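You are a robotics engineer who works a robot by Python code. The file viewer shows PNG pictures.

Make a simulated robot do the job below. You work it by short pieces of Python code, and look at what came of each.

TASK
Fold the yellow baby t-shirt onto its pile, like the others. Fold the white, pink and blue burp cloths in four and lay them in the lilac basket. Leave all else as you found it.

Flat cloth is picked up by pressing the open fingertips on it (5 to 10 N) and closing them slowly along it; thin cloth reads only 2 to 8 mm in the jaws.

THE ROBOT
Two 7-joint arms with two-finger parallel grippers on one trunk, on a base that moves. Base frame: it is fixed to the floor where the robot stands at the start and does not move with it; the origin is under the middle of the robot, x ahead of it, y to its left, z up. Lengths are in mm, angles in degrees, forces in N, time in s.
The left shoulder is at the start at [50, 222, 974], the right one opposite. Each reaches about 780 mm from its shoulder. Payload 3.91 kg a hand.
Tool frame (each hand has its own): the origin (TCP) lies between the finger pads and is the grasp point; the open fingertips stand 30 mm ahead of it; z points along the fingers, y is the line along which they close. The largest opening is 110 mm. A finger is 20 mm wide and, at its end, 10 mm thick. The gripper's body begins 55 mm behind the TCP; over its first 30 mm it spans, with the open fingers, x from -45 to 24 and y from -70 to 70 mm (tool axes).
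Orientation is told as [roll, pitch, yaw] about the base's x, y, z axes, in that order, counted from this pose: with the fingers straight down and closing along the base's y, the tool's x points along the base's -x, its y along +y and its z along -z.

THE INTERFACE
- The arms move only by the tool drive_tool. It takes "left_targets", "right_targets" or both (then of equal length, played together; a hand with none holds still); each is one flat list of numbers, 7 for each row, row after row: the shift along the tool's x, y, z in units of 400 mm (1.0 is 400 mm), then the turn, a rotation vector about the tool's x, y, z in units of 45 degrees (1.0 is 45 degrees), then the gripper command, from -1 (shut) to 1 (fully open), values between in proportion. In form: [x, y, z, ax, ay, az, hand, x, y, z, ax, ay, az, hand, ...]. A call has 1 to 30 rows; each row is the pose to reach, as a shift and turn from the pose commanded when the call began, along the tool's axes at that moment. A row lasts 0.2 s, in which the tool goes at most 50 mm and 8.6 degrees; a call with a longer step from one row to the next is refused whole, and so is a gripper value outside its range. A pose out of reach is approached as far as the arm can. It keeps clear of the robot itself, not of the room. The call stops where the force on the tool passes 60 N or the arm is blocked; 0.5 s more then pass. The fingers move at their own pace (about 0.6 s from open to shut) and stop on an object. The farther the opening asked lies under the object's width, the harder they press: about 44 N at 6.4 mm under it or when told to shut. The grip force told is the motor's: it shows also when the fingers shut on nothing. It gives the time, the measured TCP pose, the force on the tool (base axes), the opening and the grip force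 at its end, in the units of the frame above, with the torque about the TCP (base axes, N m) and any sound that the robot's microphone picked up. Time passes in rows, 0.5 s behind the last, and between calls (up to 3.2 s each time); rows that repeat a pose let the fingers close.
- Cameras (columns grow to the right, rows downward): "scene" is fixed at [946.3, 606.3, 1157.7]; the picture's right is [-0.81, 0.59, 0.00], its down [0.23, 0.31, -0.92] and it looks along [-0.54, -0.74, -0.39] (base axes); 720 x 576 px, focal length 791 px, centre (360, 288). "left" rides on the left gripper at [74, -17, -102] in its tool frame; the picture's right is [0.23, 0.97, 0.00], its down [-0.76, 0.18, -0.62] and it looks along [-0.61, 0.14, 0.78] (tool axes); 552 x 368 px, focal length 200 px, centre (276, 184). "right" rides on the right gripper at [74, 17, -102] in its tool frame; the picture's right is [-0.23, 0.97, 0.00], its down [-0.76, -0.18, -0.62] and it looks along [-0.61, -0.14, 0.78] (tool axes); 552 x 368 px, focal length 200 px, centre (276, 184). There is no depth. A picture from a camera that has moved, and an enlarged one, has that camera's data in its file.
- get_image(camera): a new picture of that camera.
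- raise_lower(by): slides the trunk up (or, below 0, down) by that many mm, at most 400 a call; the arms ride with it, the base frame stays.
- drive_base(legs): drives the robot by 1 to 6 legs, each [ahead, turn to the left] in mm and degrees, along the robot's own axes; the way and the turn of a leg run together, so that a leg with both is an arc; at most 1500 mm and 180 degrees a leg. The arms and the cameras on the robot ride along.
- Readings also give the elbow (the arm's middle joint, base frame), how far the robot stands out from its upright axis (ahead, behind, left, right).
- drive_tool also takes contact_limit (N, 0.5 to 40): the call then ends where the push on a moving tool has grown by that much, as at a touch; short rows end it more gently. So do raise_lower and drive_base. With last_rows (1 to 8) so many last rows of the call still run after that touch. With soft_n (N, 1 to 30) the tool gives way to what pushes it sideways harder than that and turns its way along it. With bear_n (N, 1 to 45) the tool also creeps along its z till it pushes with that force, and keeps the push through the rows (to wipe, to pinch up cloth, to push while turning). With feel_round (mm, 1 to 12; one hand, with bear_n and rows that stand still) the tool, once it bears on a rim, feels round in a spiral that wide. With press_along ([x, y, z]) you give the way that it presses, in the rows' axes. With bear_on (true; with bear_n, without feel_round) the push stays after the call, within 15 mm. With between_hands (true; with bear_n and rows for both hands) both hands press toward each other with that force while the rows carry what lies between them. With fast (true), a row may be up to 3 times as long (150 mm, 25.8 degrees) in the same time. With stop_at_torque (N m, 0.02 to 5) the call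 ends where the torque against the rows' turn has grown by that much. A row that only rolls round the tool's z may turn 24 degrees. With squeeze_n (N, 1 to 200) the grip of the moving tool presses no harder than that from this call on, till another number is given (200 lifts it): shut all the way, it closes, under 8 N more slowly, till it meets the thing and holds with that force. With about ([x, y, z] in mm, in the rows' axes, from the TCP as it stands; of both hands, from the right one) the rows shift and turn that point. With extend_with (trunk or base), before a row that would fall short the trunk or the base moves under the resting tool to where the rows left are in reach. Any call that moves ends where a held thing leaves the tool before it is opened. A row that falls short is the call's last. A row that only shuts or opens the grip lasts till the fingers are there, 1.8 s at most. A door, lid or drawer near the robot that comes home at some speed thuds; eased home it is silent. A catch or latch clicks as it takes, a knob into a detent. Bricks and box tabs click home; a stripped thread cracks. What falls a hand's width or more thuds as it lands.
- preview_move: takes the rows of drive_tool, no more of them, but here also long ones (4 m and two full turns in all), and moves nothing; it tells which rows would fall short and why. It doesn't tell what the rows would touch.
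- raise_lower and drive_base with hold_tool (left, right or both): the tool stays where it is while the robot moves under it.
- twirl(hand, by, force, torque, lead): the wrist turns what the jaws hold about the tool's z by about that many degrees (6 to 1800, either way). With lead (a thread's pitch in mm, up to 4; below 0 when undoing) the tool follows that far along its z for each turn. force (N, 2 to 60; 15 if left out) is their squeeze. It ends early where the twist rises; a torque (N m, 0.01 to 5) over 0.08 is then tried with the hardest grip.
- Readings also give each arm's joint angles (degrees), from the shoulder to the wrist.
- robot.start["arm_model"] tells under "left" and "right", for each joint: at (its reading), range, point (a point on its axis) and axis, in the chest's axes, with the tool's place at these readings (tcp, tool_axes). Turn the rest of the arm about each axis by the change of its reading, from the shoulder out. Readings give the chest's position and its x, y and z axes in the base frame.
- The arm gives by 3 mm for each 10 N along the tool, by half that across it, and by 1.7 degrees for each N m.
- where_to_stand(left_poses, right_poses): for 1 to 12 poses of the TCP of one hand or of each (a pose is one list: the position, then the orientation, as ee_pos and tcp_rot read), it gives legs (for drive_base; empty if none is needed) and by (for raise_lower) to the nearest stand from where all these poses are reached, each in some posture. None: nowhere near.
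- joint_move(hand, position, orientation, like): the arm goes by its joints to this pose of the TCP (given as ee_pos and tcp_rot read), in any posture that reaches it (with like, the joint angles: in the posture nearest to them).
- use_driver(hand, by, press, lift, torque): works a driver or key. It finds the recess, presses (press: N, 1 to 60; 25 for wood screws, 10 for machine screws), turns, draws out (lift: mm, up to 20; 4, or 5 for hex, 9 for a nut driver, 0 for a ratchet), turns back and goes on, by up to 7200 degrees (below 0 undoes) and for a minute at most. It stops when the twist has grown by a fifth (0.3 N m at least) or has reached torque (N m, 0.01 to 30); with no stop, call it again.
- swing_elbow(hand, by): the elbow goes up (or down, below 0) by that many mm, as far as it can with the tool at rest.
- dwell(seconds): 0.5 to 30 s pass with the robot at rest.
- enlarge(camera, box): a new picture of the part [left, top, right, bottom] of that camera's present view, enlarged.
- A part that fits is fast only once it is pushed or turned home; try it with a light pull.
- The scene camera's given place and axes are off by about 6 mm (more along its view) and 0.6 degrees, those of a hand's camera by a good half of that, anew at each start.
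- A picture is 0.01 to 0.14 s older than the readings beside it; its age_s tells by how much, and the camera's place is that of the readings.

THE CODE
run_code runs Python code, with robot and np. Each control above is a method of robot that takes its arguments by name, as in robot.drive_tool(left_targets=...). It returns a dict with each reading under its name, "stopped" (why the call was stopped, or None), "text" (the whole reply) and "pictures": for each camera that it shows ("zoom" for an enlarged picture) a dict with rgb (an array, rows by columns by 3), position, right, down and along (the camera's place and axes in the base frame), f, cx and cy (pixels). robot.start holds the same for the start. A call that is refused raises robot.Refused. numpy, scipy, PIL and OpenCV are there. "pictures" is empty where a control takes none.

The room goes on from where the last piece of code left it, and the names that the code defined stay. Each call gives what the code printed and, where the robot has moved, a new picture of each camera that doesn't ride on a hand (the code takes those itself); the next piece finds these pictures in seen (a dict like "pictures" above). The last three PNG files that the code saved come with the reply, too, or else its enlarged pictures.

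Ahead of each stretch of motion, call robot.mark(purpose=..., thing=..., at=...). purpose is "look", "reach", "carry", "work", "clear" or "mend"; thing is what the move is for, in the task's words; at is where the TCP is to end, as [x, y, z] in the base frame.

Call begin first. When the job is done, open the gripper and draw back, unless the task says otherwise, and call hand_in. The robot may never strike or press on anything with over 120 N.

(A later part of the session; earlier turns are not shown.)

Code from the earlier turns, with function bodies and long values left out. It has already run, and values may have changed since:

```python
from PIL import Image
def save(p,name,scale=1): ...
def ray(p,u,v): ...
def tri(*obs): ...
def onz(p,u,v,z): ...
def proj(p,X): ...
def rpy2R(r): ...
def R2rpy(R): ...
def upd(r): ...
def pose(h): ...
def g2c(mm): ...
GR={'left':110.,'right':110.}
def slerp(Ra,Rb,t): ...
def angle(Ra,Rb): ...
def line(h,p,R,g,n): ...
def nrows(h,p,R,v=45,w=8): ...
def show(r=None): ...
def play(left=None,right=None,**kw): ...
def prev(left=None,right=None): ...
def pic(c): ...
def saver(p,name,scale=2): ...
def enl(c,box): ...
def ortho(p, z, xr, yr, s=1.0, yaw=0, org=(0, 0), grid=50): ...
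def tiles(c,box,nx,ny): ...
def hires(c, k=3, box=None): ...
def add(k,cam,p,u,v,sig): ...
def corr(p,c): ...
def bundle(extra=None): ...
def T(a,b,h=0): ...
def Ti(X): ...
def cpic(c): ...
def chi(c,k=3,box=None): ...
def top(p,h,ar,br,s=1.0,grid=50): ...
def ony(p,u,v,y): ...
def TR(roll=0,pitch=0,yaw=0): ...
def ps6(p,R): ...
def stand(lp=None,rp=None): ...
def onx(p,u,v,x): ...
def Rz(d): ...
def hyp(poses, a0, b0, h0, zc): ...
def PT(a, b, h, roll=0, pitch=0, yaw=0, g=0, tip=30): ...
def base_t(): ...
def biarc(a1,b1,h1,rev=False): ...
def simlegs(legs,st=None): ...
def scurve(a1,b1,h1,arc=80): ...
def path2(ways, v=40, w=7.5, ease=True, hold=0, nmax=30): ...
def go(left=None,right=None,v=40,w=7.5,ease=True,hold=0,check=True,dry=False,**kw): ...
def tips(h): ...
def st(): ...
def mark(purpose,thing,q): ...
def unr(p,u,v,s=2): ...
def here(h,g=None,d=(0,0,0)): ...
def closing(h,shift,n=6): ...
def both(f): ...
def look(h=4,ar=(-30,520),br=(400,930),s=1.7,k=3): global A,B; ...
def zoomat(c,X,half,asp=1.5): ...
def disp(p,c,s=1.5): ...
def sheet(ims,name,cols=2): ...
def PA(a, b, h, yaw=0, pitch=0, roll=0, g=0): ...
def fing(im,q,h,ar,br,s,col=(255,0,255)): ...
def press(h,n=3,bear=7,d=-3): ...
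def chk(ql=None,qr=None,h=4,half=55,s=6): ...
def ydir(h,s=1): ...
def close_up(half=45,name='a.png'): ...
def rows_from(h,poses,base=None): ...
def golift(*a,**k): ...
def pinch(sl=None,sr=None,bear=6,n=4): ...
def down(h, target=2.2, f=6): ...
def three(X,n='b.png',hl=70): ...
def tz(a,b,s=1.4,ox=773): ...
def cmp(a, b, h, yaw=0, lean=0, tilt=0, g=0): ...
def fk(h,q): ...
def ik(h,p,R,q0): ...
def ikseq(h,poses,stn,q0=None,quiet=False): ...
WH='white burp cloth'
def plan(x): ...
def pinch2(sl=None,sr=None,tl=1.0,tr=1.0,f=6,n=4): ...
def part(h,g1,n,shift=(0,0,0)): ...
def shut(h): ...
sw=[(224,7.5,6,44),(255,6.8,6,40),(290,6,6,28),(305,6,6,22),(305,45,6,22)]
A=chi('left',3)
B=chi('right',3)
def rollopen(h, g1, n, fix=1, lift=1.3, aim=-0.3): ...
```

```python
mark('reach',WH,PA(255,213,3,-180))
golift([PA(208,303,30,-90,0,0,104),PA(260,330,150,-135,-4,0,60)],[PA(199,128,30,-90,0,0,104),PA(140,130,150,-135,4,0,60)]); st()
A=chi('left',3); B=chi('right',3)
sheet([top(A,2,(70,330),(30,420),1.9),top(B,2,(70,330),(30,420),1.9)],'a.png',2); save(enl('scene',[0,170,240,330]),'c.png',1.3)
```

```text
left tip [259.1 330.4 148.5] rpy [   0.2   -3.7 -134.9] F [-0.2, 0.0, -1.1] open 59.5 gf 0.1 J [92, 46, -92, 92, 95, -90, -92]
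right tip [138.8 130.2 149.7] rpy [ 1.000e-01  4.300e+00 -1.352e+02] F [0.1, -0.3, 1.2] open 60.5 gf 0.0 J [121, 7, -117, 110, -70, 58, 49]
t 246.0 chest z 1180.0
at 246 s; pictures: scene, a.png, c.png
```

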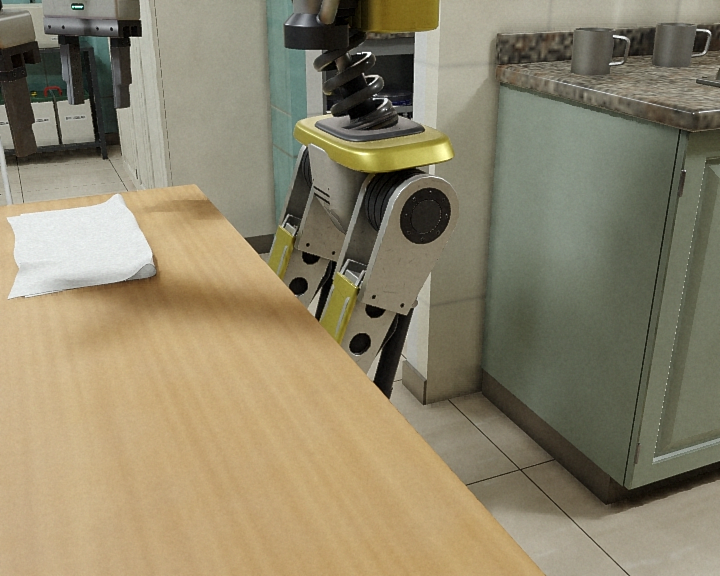

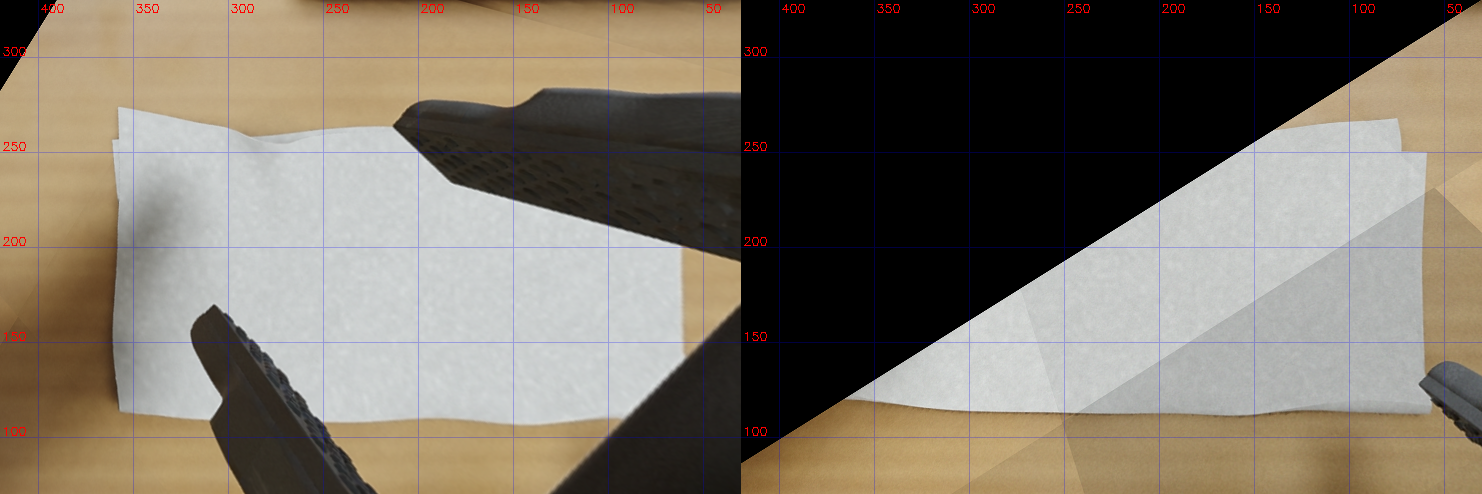

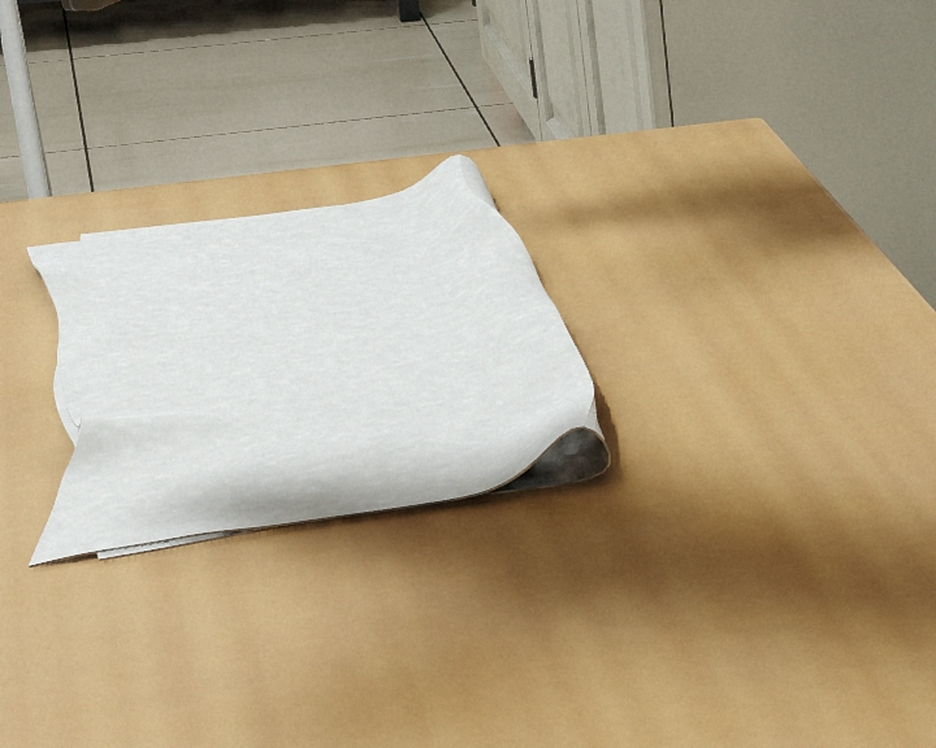

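```python
l=[PA(252,240,80,-172,-8,0,54),PA(248,210,14,-180,-8,0,52)]; rr=[PA(124,190,80,-172,8,0,54),PA(126,210,14,-180,8,0,52)]
def pair(a,b,h,psi,tilt=0,d=122,lean=8,g=0):
    # two hands on a line; psi: the hands' yaw; the left one stands on the side of its camera
    u=-np.array([np.cos(np.radians(psi)),np.sin(np.radians(psi))])*d/2
    return cmp(a+u[0],b+u[1],h,psi,-lean,tilt,g),cmp(a-u[0],b-u[1],h,psi,lean,tilt,g)
seq=[pair(187,210,3,-180),pair(187,210,185,-180),pair(300,170,235,-135,15),pair(440,135,235,-95,40),pair(535,130,200,-90,50),pair(470,130,100,-90,40),pair(405,130,15,-90,22)]
print([Ti(q[0]+30*q[1][:,2]) for q in seq[0]],[Ti(q[0]+30*q[1][:,2]) for q in seq[-1]])
go(l,rr,dry=True); go(l+[s[0] for s in seq],rr+[s[1] for s in seq],dry=True)
```

```text
[array([248., 210.,   3.]), array([126., 210.,   3.])] [array([405., 191.,  15.]), array([405.,  69.,  15.])]
PREVIEW (9 rows): every row is in reach
PREVIEW (43 rows): every row is in reach
at 246 s; pictures: scene
```

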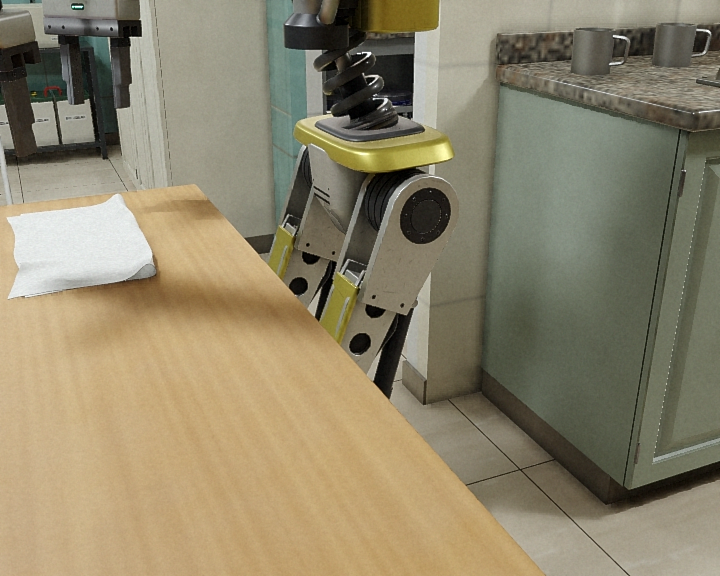

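```python
l=[PA(268,260,90,-170,-8,0,54),PA(248,210,14,-180,-8,0,52)]; rr=[PA(122,185,90,-170,8,0,54),PA(126,210,14,-180,8,0,52)]
mark('reach',WH,l[-1]); go(l,rr,v=30); st()
chk(PA(248,210,2,-180,-8,0,52),PA(126,210,2,-180,8,0,52),h=2,half=90,s=4); save(enl('scene',[0,60,300,300]),'c.png',1.3)
```

```text
left tip [247.5 209.5  14.2] rpy [  0.2  -8.  179.9] F [-0.8, 0.6, -1.3] open 53.6 gf 0.1 J [79, 24, -98, 80, 89, -81, -126]
right tip [126.  209.8  14. ] rpy [  0.    8.1 179.9] F [0.4, -0.7, 0.3] open 51.1 gf 0.0 J [98, -14, -122, 92, -91, 59, 109]
t 248.5 chest z 1178.6
at 248 s; pictures: scene, a.png, c.png
```

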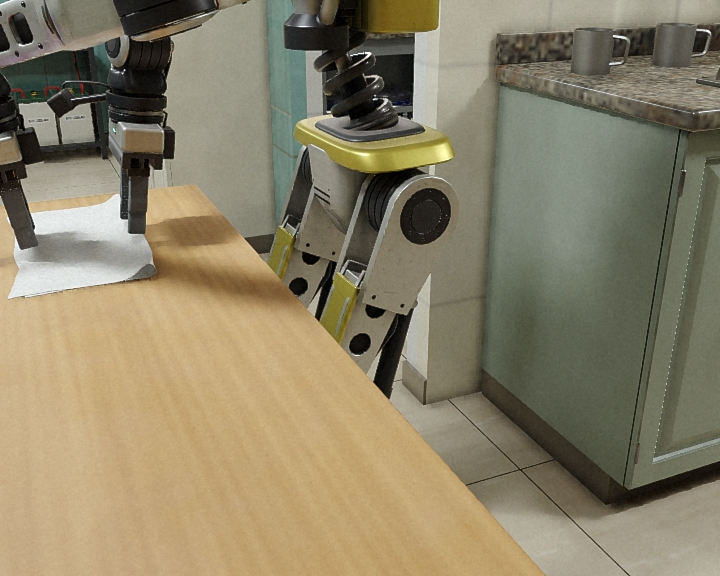

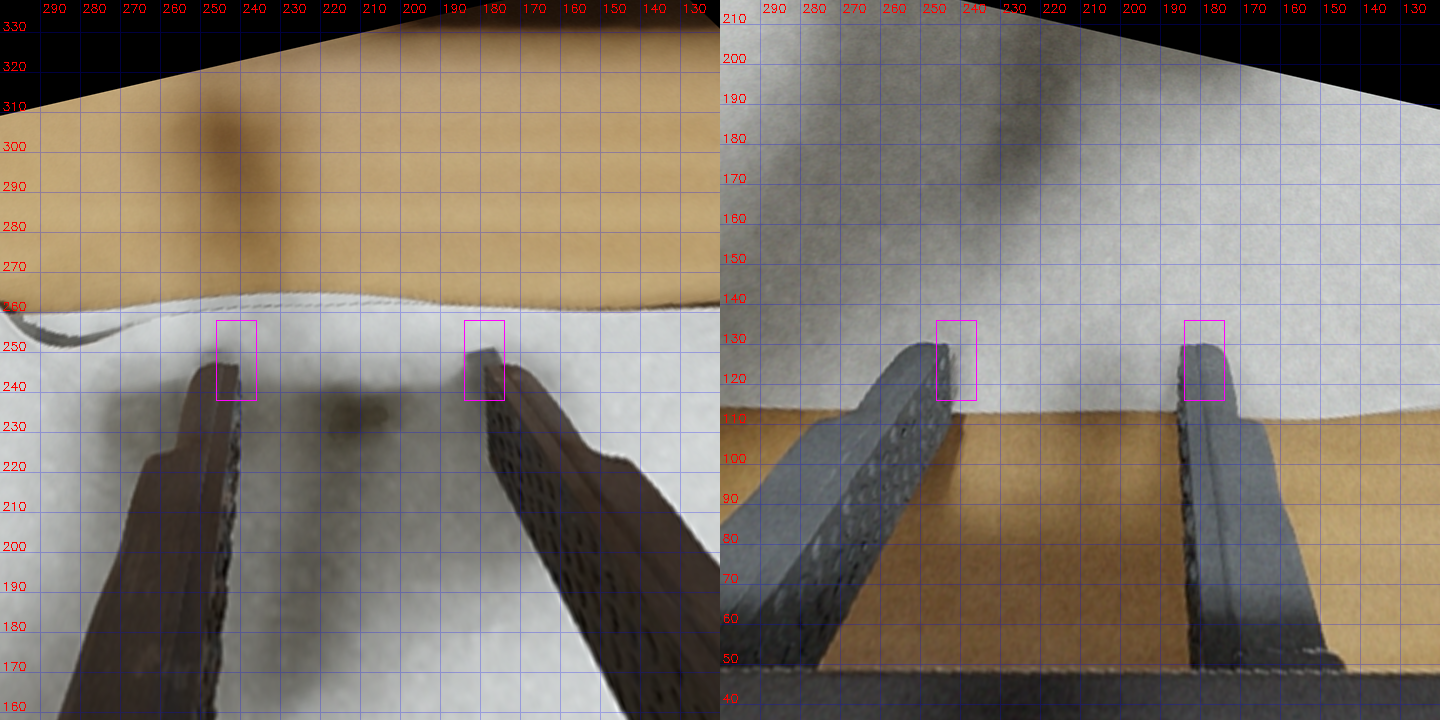

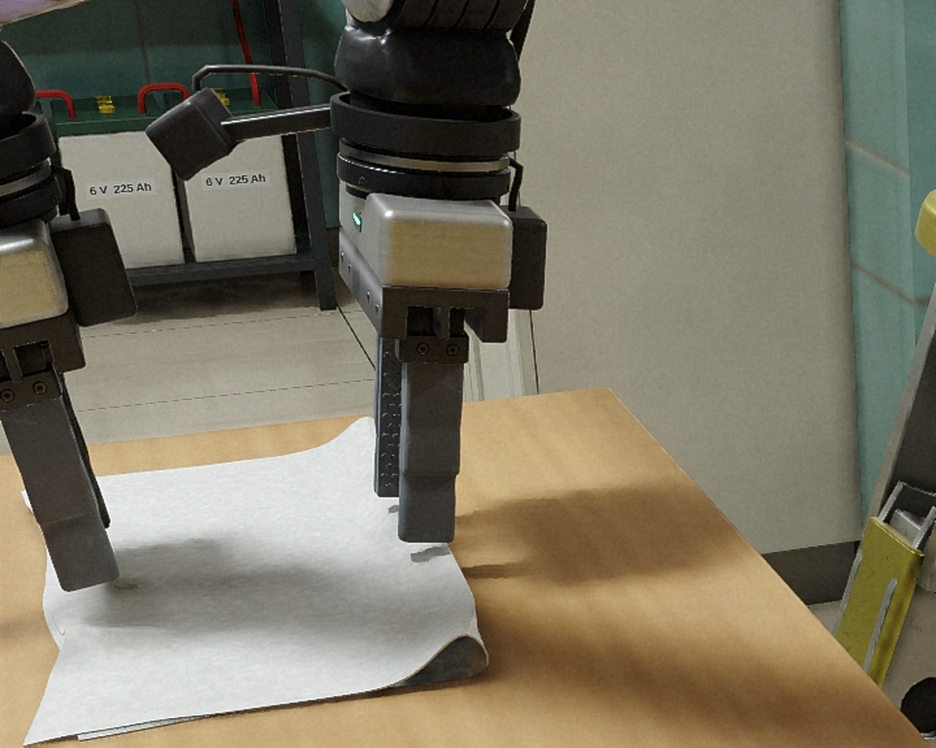

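```python
GR['left']=53; GR['right']=51
go([PA(247,210,6,-180,-5,0,53)],[PA(127,210,6,-180,5,0,51)],v=8)
mark('work',WH,PA(247,210,3,-180))
play(down('left',2.2,9),down('right',2.4,8)); st()
def slowshut(h,n=10,sh=(0,0,0),end=7):
    g0=GR[h]; out=[]
    for i in range(1,n+1): out.append(here(h,g0+(end-g0)*i/n,np.array(sh,float)*i/n))
    return out+[here(h,0,sh)]*2
r=play(slowshut('left',10,(-1.5,0,0)),slowshut('right',10,(1.5,0,0))); st(); close_up(60); save(enl('scene',[0,150,240,330]),'c.png',1.3)
```

```text
left tip [247.1 209.8   2.6] rpy [-1.000e-01 -5.000e+00  1.799e+02] F [-1.0, 1.7, 6.1] open 50.8 gf 0.9 J [78, 24, -99, 82, 85, -78, -124]
right tip [126.6 209.9   2. ] rpy [ 1.000e-01  5.000e+00 -1.798e+02] F [-0.7, -1.7, 6.6] open 51.5 gf 0.8 J [92, -12, -120, 89, -92, 61, 104]
t 250.2 chest z 1180.9
left tip [246.4 210.2   2.6] rpy [  0.   -5.  179.8] F [-0.2, 1.2, 5.1] open 10.8 gf 41.7 J [78, 24, -99, 83, 85, -78, -124]
right tip [128.7 209.9   2. ] rpy [  -0.2    4.9 -179.6] F [2.4, 1.1, 5.0] open 1.6 gf 43.6 J [92, -11, -119, 89, -92, 61, 104]
t 255.0 chest z 1180.8
at 255 s; pictures: scene, a.png, c.png
```

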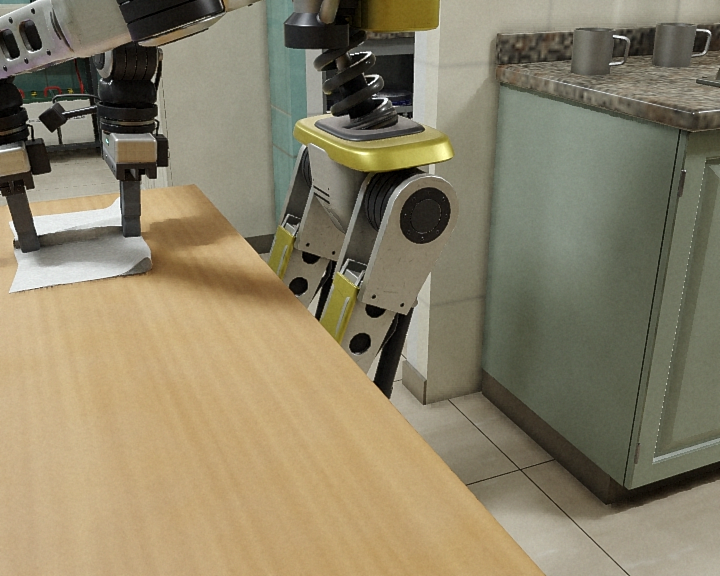

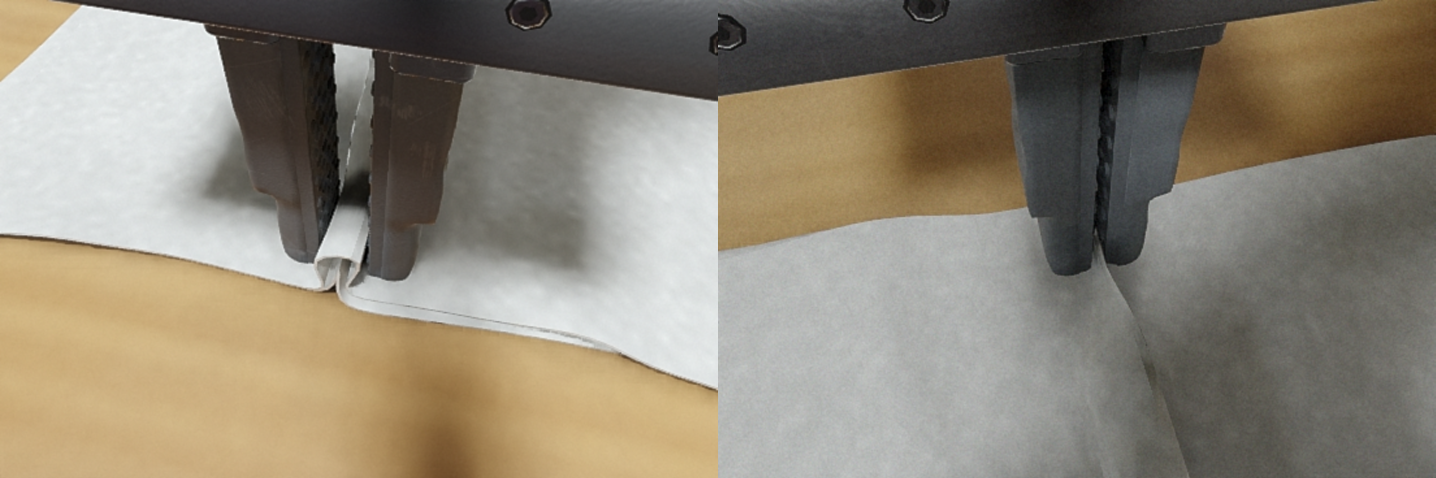

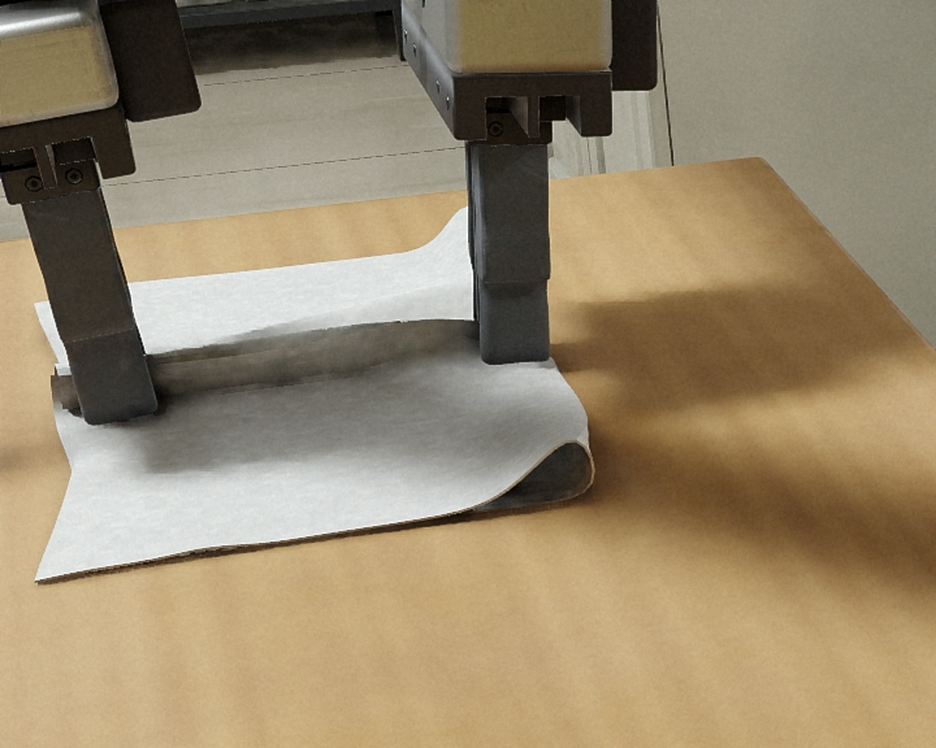

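```python
seq=[pair(187.5,210,40,-180,0,119,6),pair(187.5,210,180,-180,0,120,8)]
mark('carry',WH,pair(405,130,15,-90,22)[0]); golift([s[0] for s in seq],[s[1] for s in seq],v=22); st()
save(enl('scene',[0,20,300,320]),'c.png',1.3); saver(cpic('left'),'a.png',2); saver(cpic('right'),'b.png',2)
```

```text
left tip [246.  210.  179.1] rpy [  -0.2   -7.9 -179.7] F [-1.5, -1.0, -1.9] open 10.5 gf 41.3 J [95, 26, -91, 86, 101, -96, -122]
right tip [127.4 210.3 180. ] rpy [  0.    7.8 180. ] F [1.2, 0.4, -0.9] open 1.6 gf 44.4 J [111, -5, -101, 97, -78, 77, 102]
t 257.4 chest z 1178.7
at 259 s; pictures: scene, c.png, a.png, b.png
```

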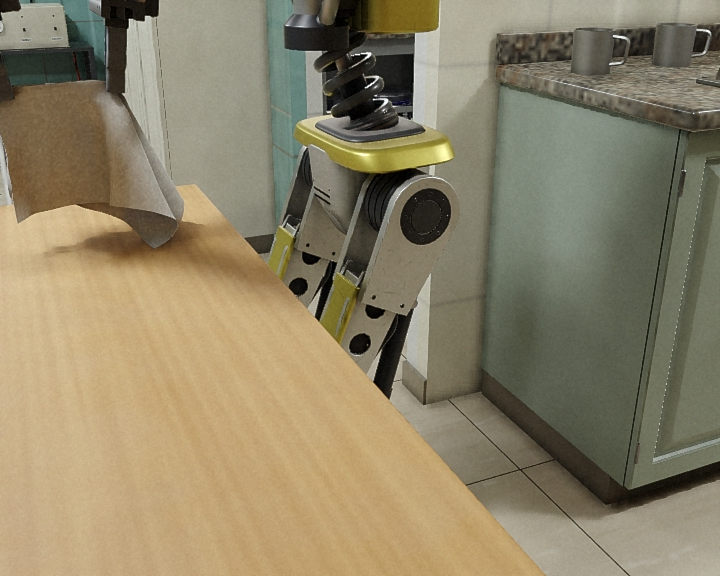

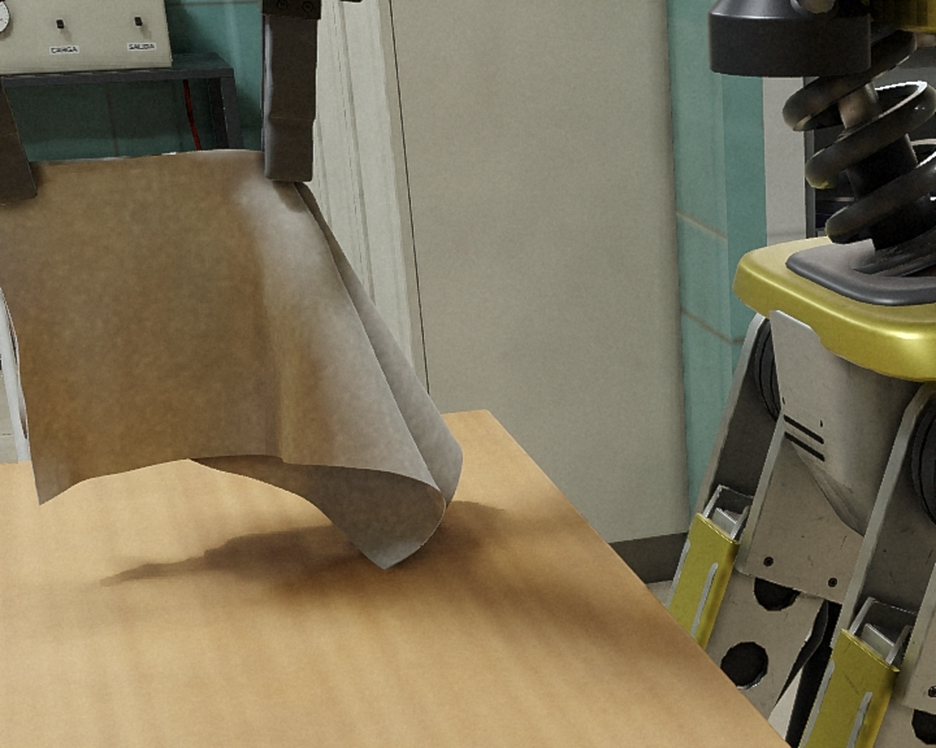

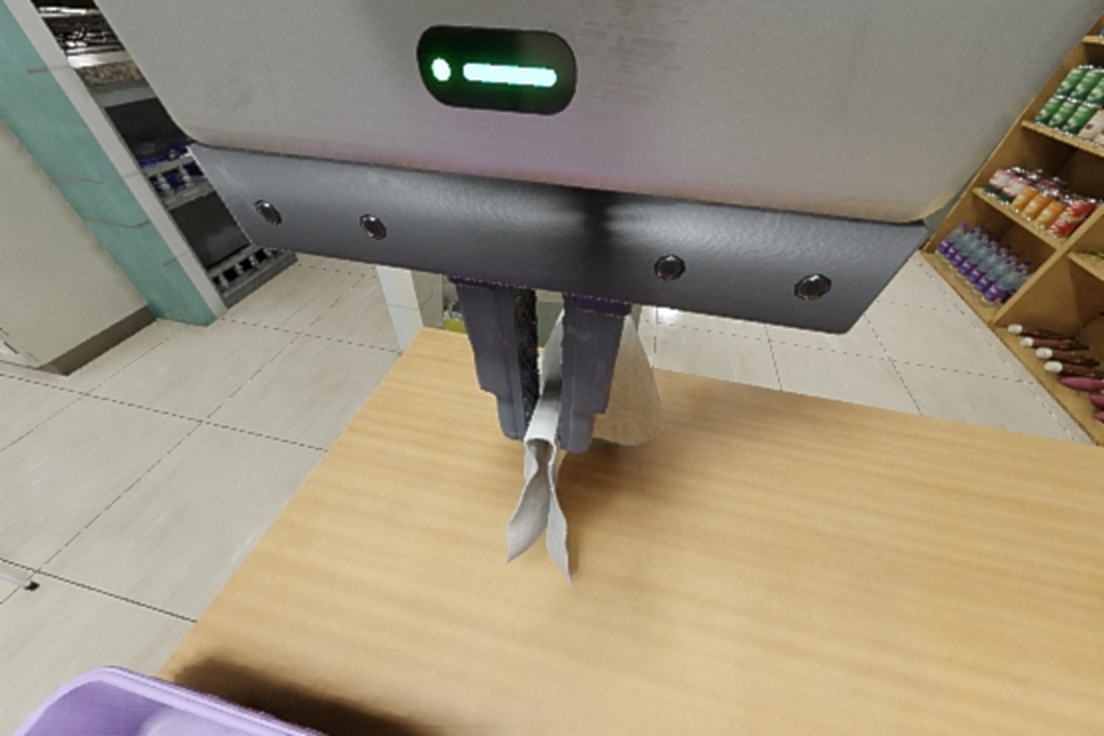

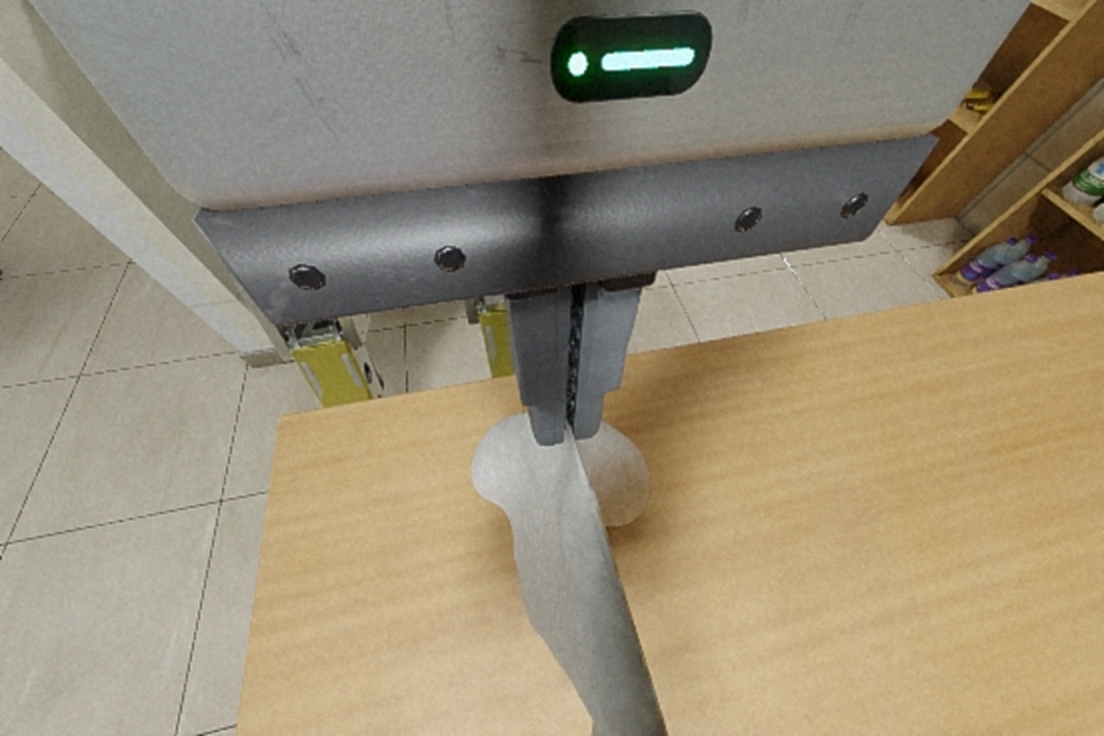

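```python
seq=[pair(215,200,235,-168,4,120),pair(320,165,252,-130,18,120),pair(450,140,250,-96,40,120),pair(535,135,225,-90,50,120)]
go([s[0] for s in seq],[s[1] for s in seq],v=24,w=6); st()
A=chi('left',3); B=chi('right',3)
Image.fromarray(A['rgb'][:830][::-1,::-1]).save('a.png'); Image.fromarray(B['rgb'][:830][::-1,::-1]).save('b.png')
sheet([top(A,70,(320,620),(-20,280),2,20),top(B,70,(320,620),(-20,280),2,20),top(A,3,(320,620),(-20,280),2,20),top(B,3,(320,620),(-20,280),2,20)],'c.png',2)
```

```text
left tip [535.5 194.1 224. ] rpy [ 50.1  -5.3 -96.1] F [0.3, -1.4, -2.1] open 10.2 gf 39.8 J [91, 14, -90, 53, 63, -46, -46]
right tip [534.2  73.7 226.8] rpy [ 50.4   4.7 -84. ] F [-0.2, 2.3, 2.0] open 1.6 gf 44.0 J [100, 9, -110, 54, -111, 44, -29]
t 264.1 chest z 1180.1
at 266 s; pictures: scene, a.png, b.png, c.png
```

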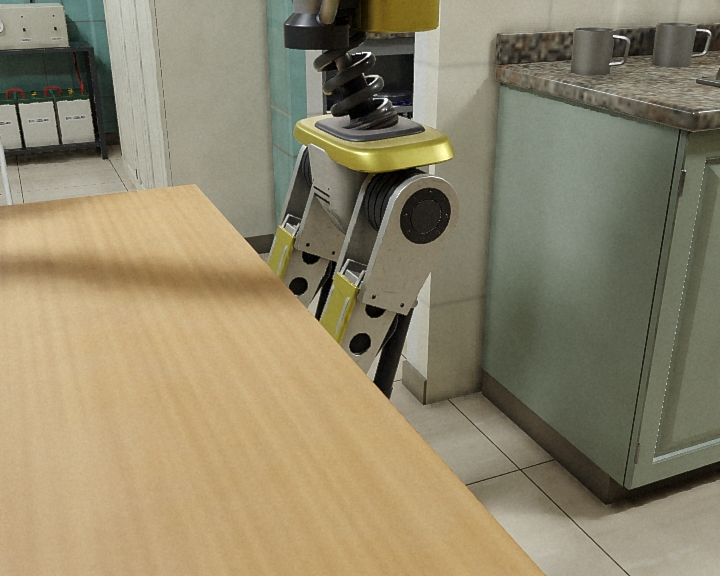

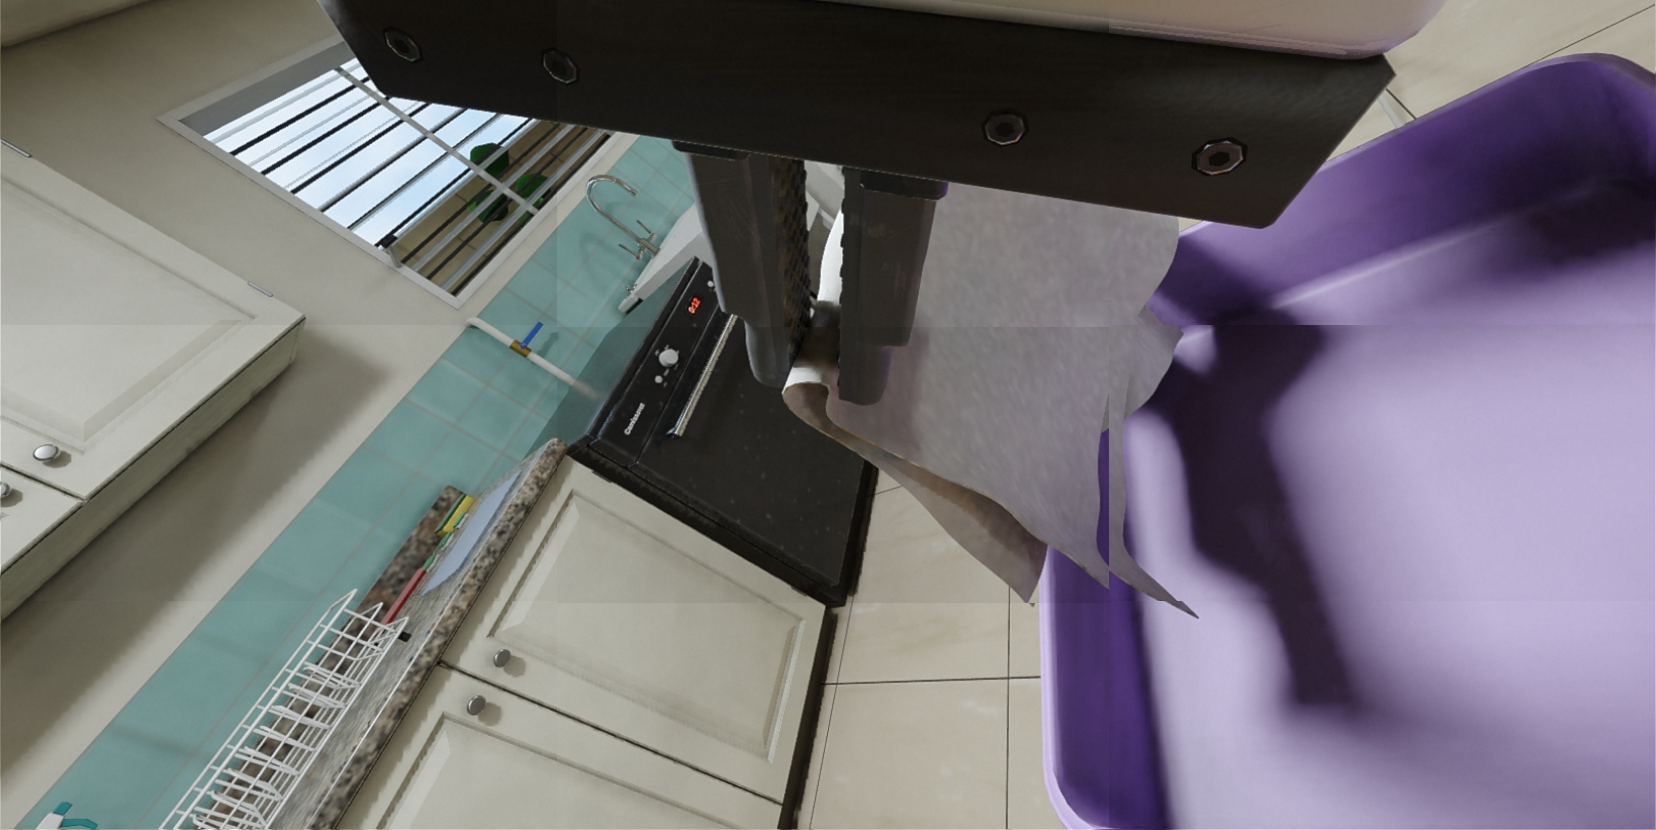

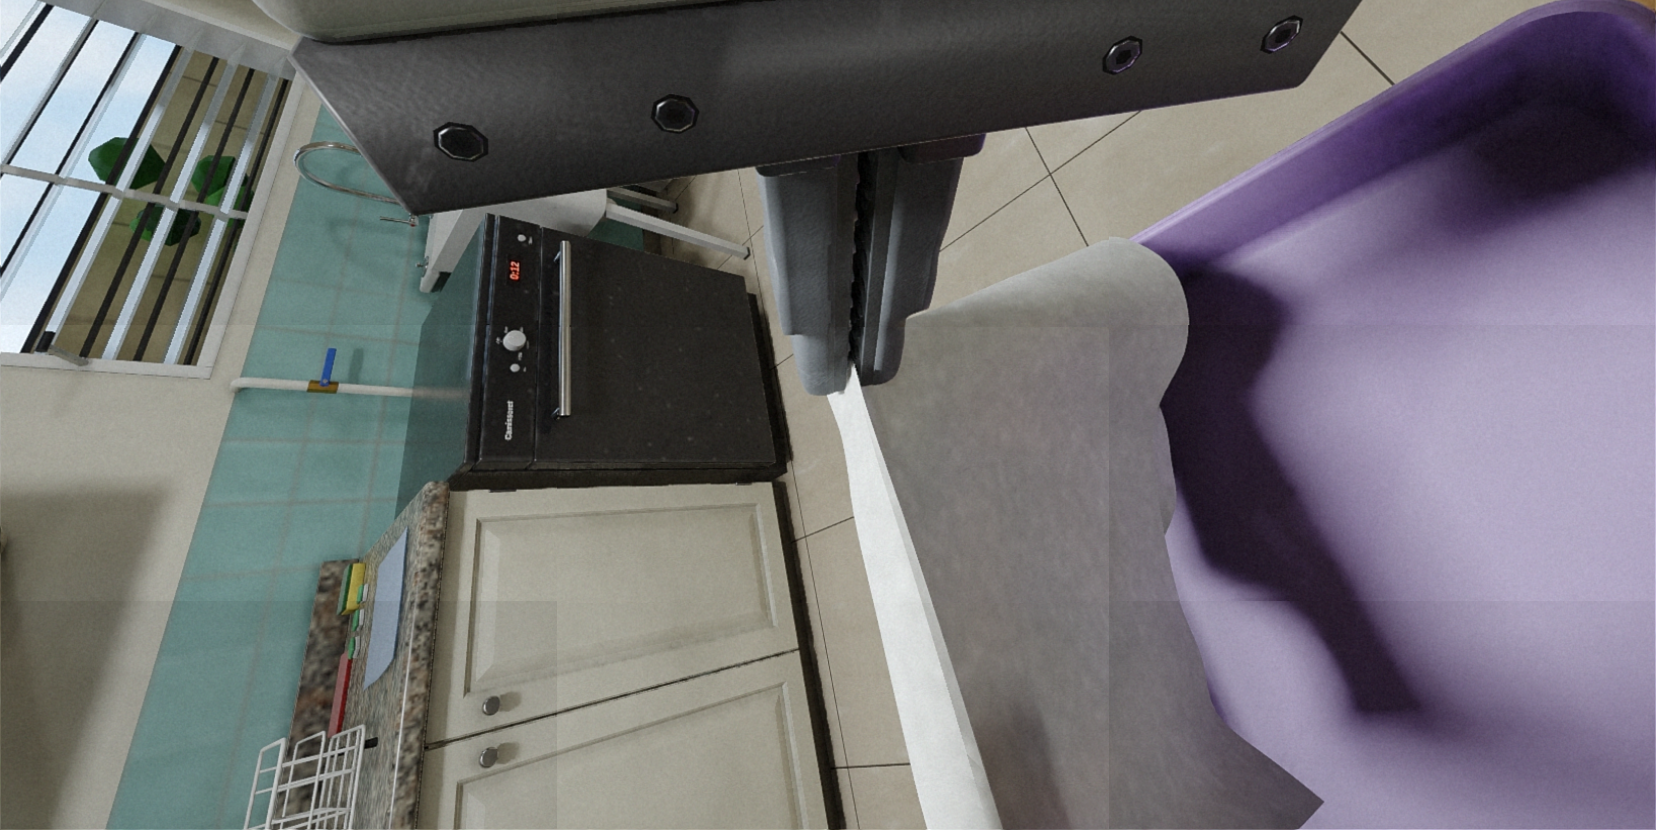

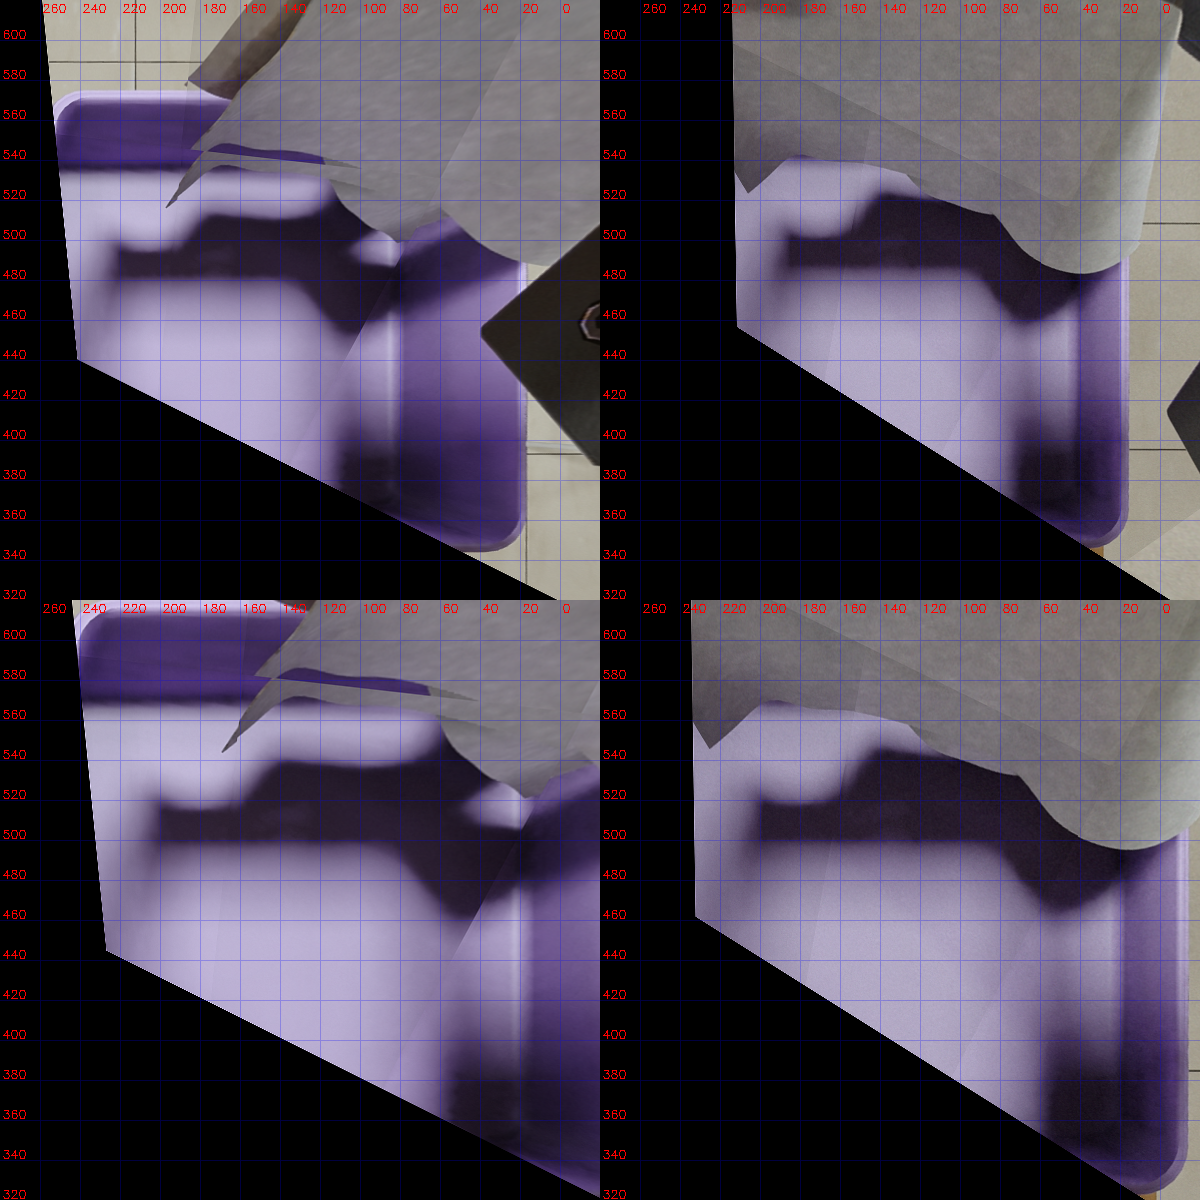

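```python
seq=[pair(522,153,215,-90,48,120),pair(530,153,185,-90,48,120),pair(538,153,165,-90,48,120),pair(520,153,146,-90,46,120),pair(475,153,112,-90,40,120)]
go([s[0] for s in seq],[s[1] for s in seq],v=12,w=5); st()
saver(cpic('left'),'a.png',2); saver(cpic('right'),'b.png',2)
```

```text
left tip [475.1 214.  111.8] rpy [ 40.4  -5.9 -95.1] F [1.3, -2.1, -1.4] open 10.2 gf 39.4 J [84, 22, -96, 66, 61, -47, -38]
right tip [474.5  94.1 111.7] rpy [ 40.2   6.4 -85.1] F [0.4, 1.2, 1.3] open 1.6 gf 44.3 J [93, 9, -113, 62, -114, 45, -19]
t 269.9 chest z 1179.1
at 270 s; pictures: scene, a.png, b.png
```

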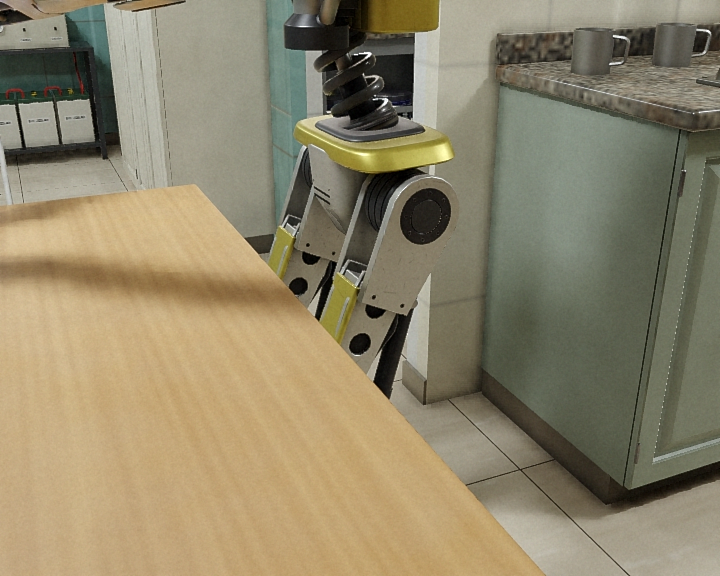

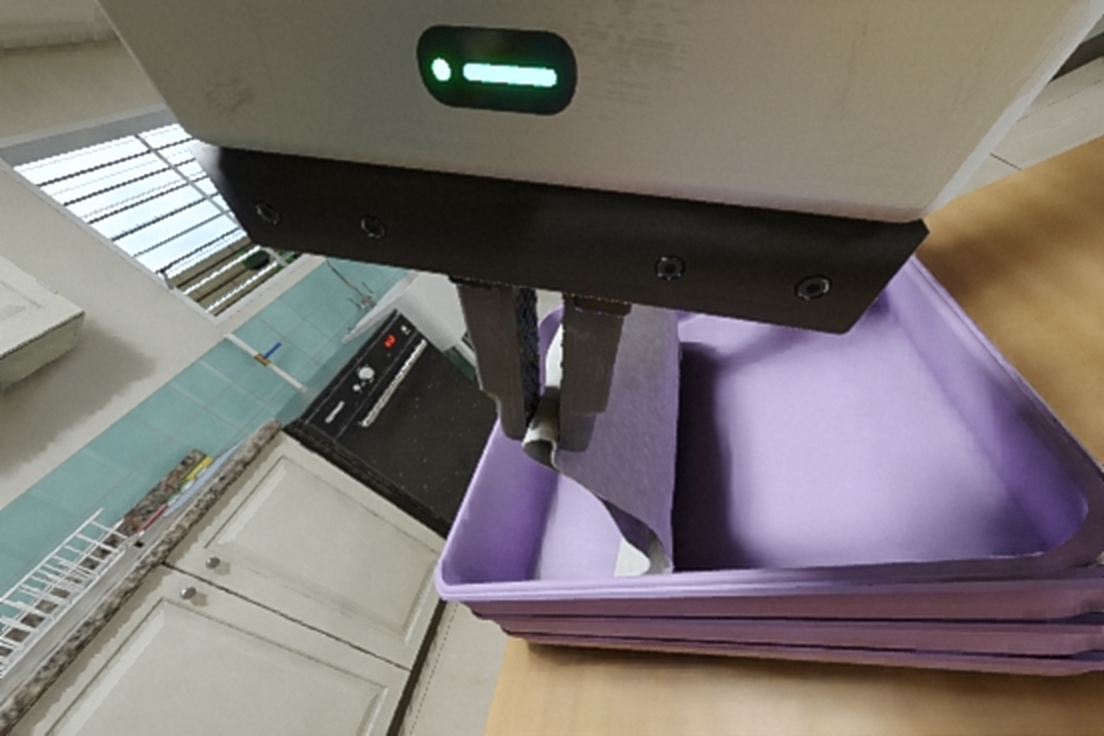

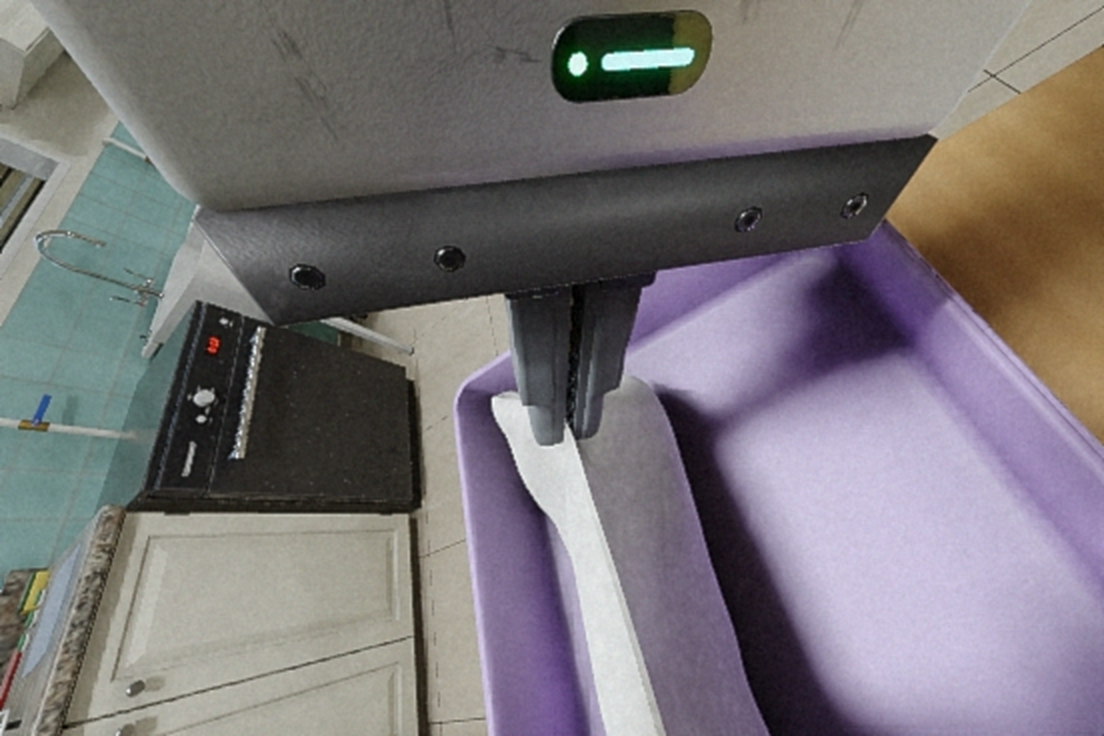

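```python
seq=[pair(440,152,80,-90,32,120),pair(415,151,44,-90,24,120),pair(403,150,17,-90,20,120)]
go([s[0] for s in seq],[s[1] for s in seq],v=12,w=5); st()
saver(cpic('left'),'a.png',2); saver(cpic('right'),'b.png',2)
```

```text
left tip [403.3 209.4  17.3] rpy [ 20.3  -7.9 -92.7] F [-1.1, -1.7, -1.6] open 10.2 gf 39.6 J [78, 20, -97, 64, 76, -55, -46]
right tip [404.   89.4  17.6] rpy [ 20.3   7.5 -87.1] F [-0.9, 1.0, 2.4] open 1.6 gf 43.7 J [84, 10, -110, 60, -98, 51, -31]
t 272.8 chest z 1178.2
at 273 s; pictures: scene, a.png, b.png
```

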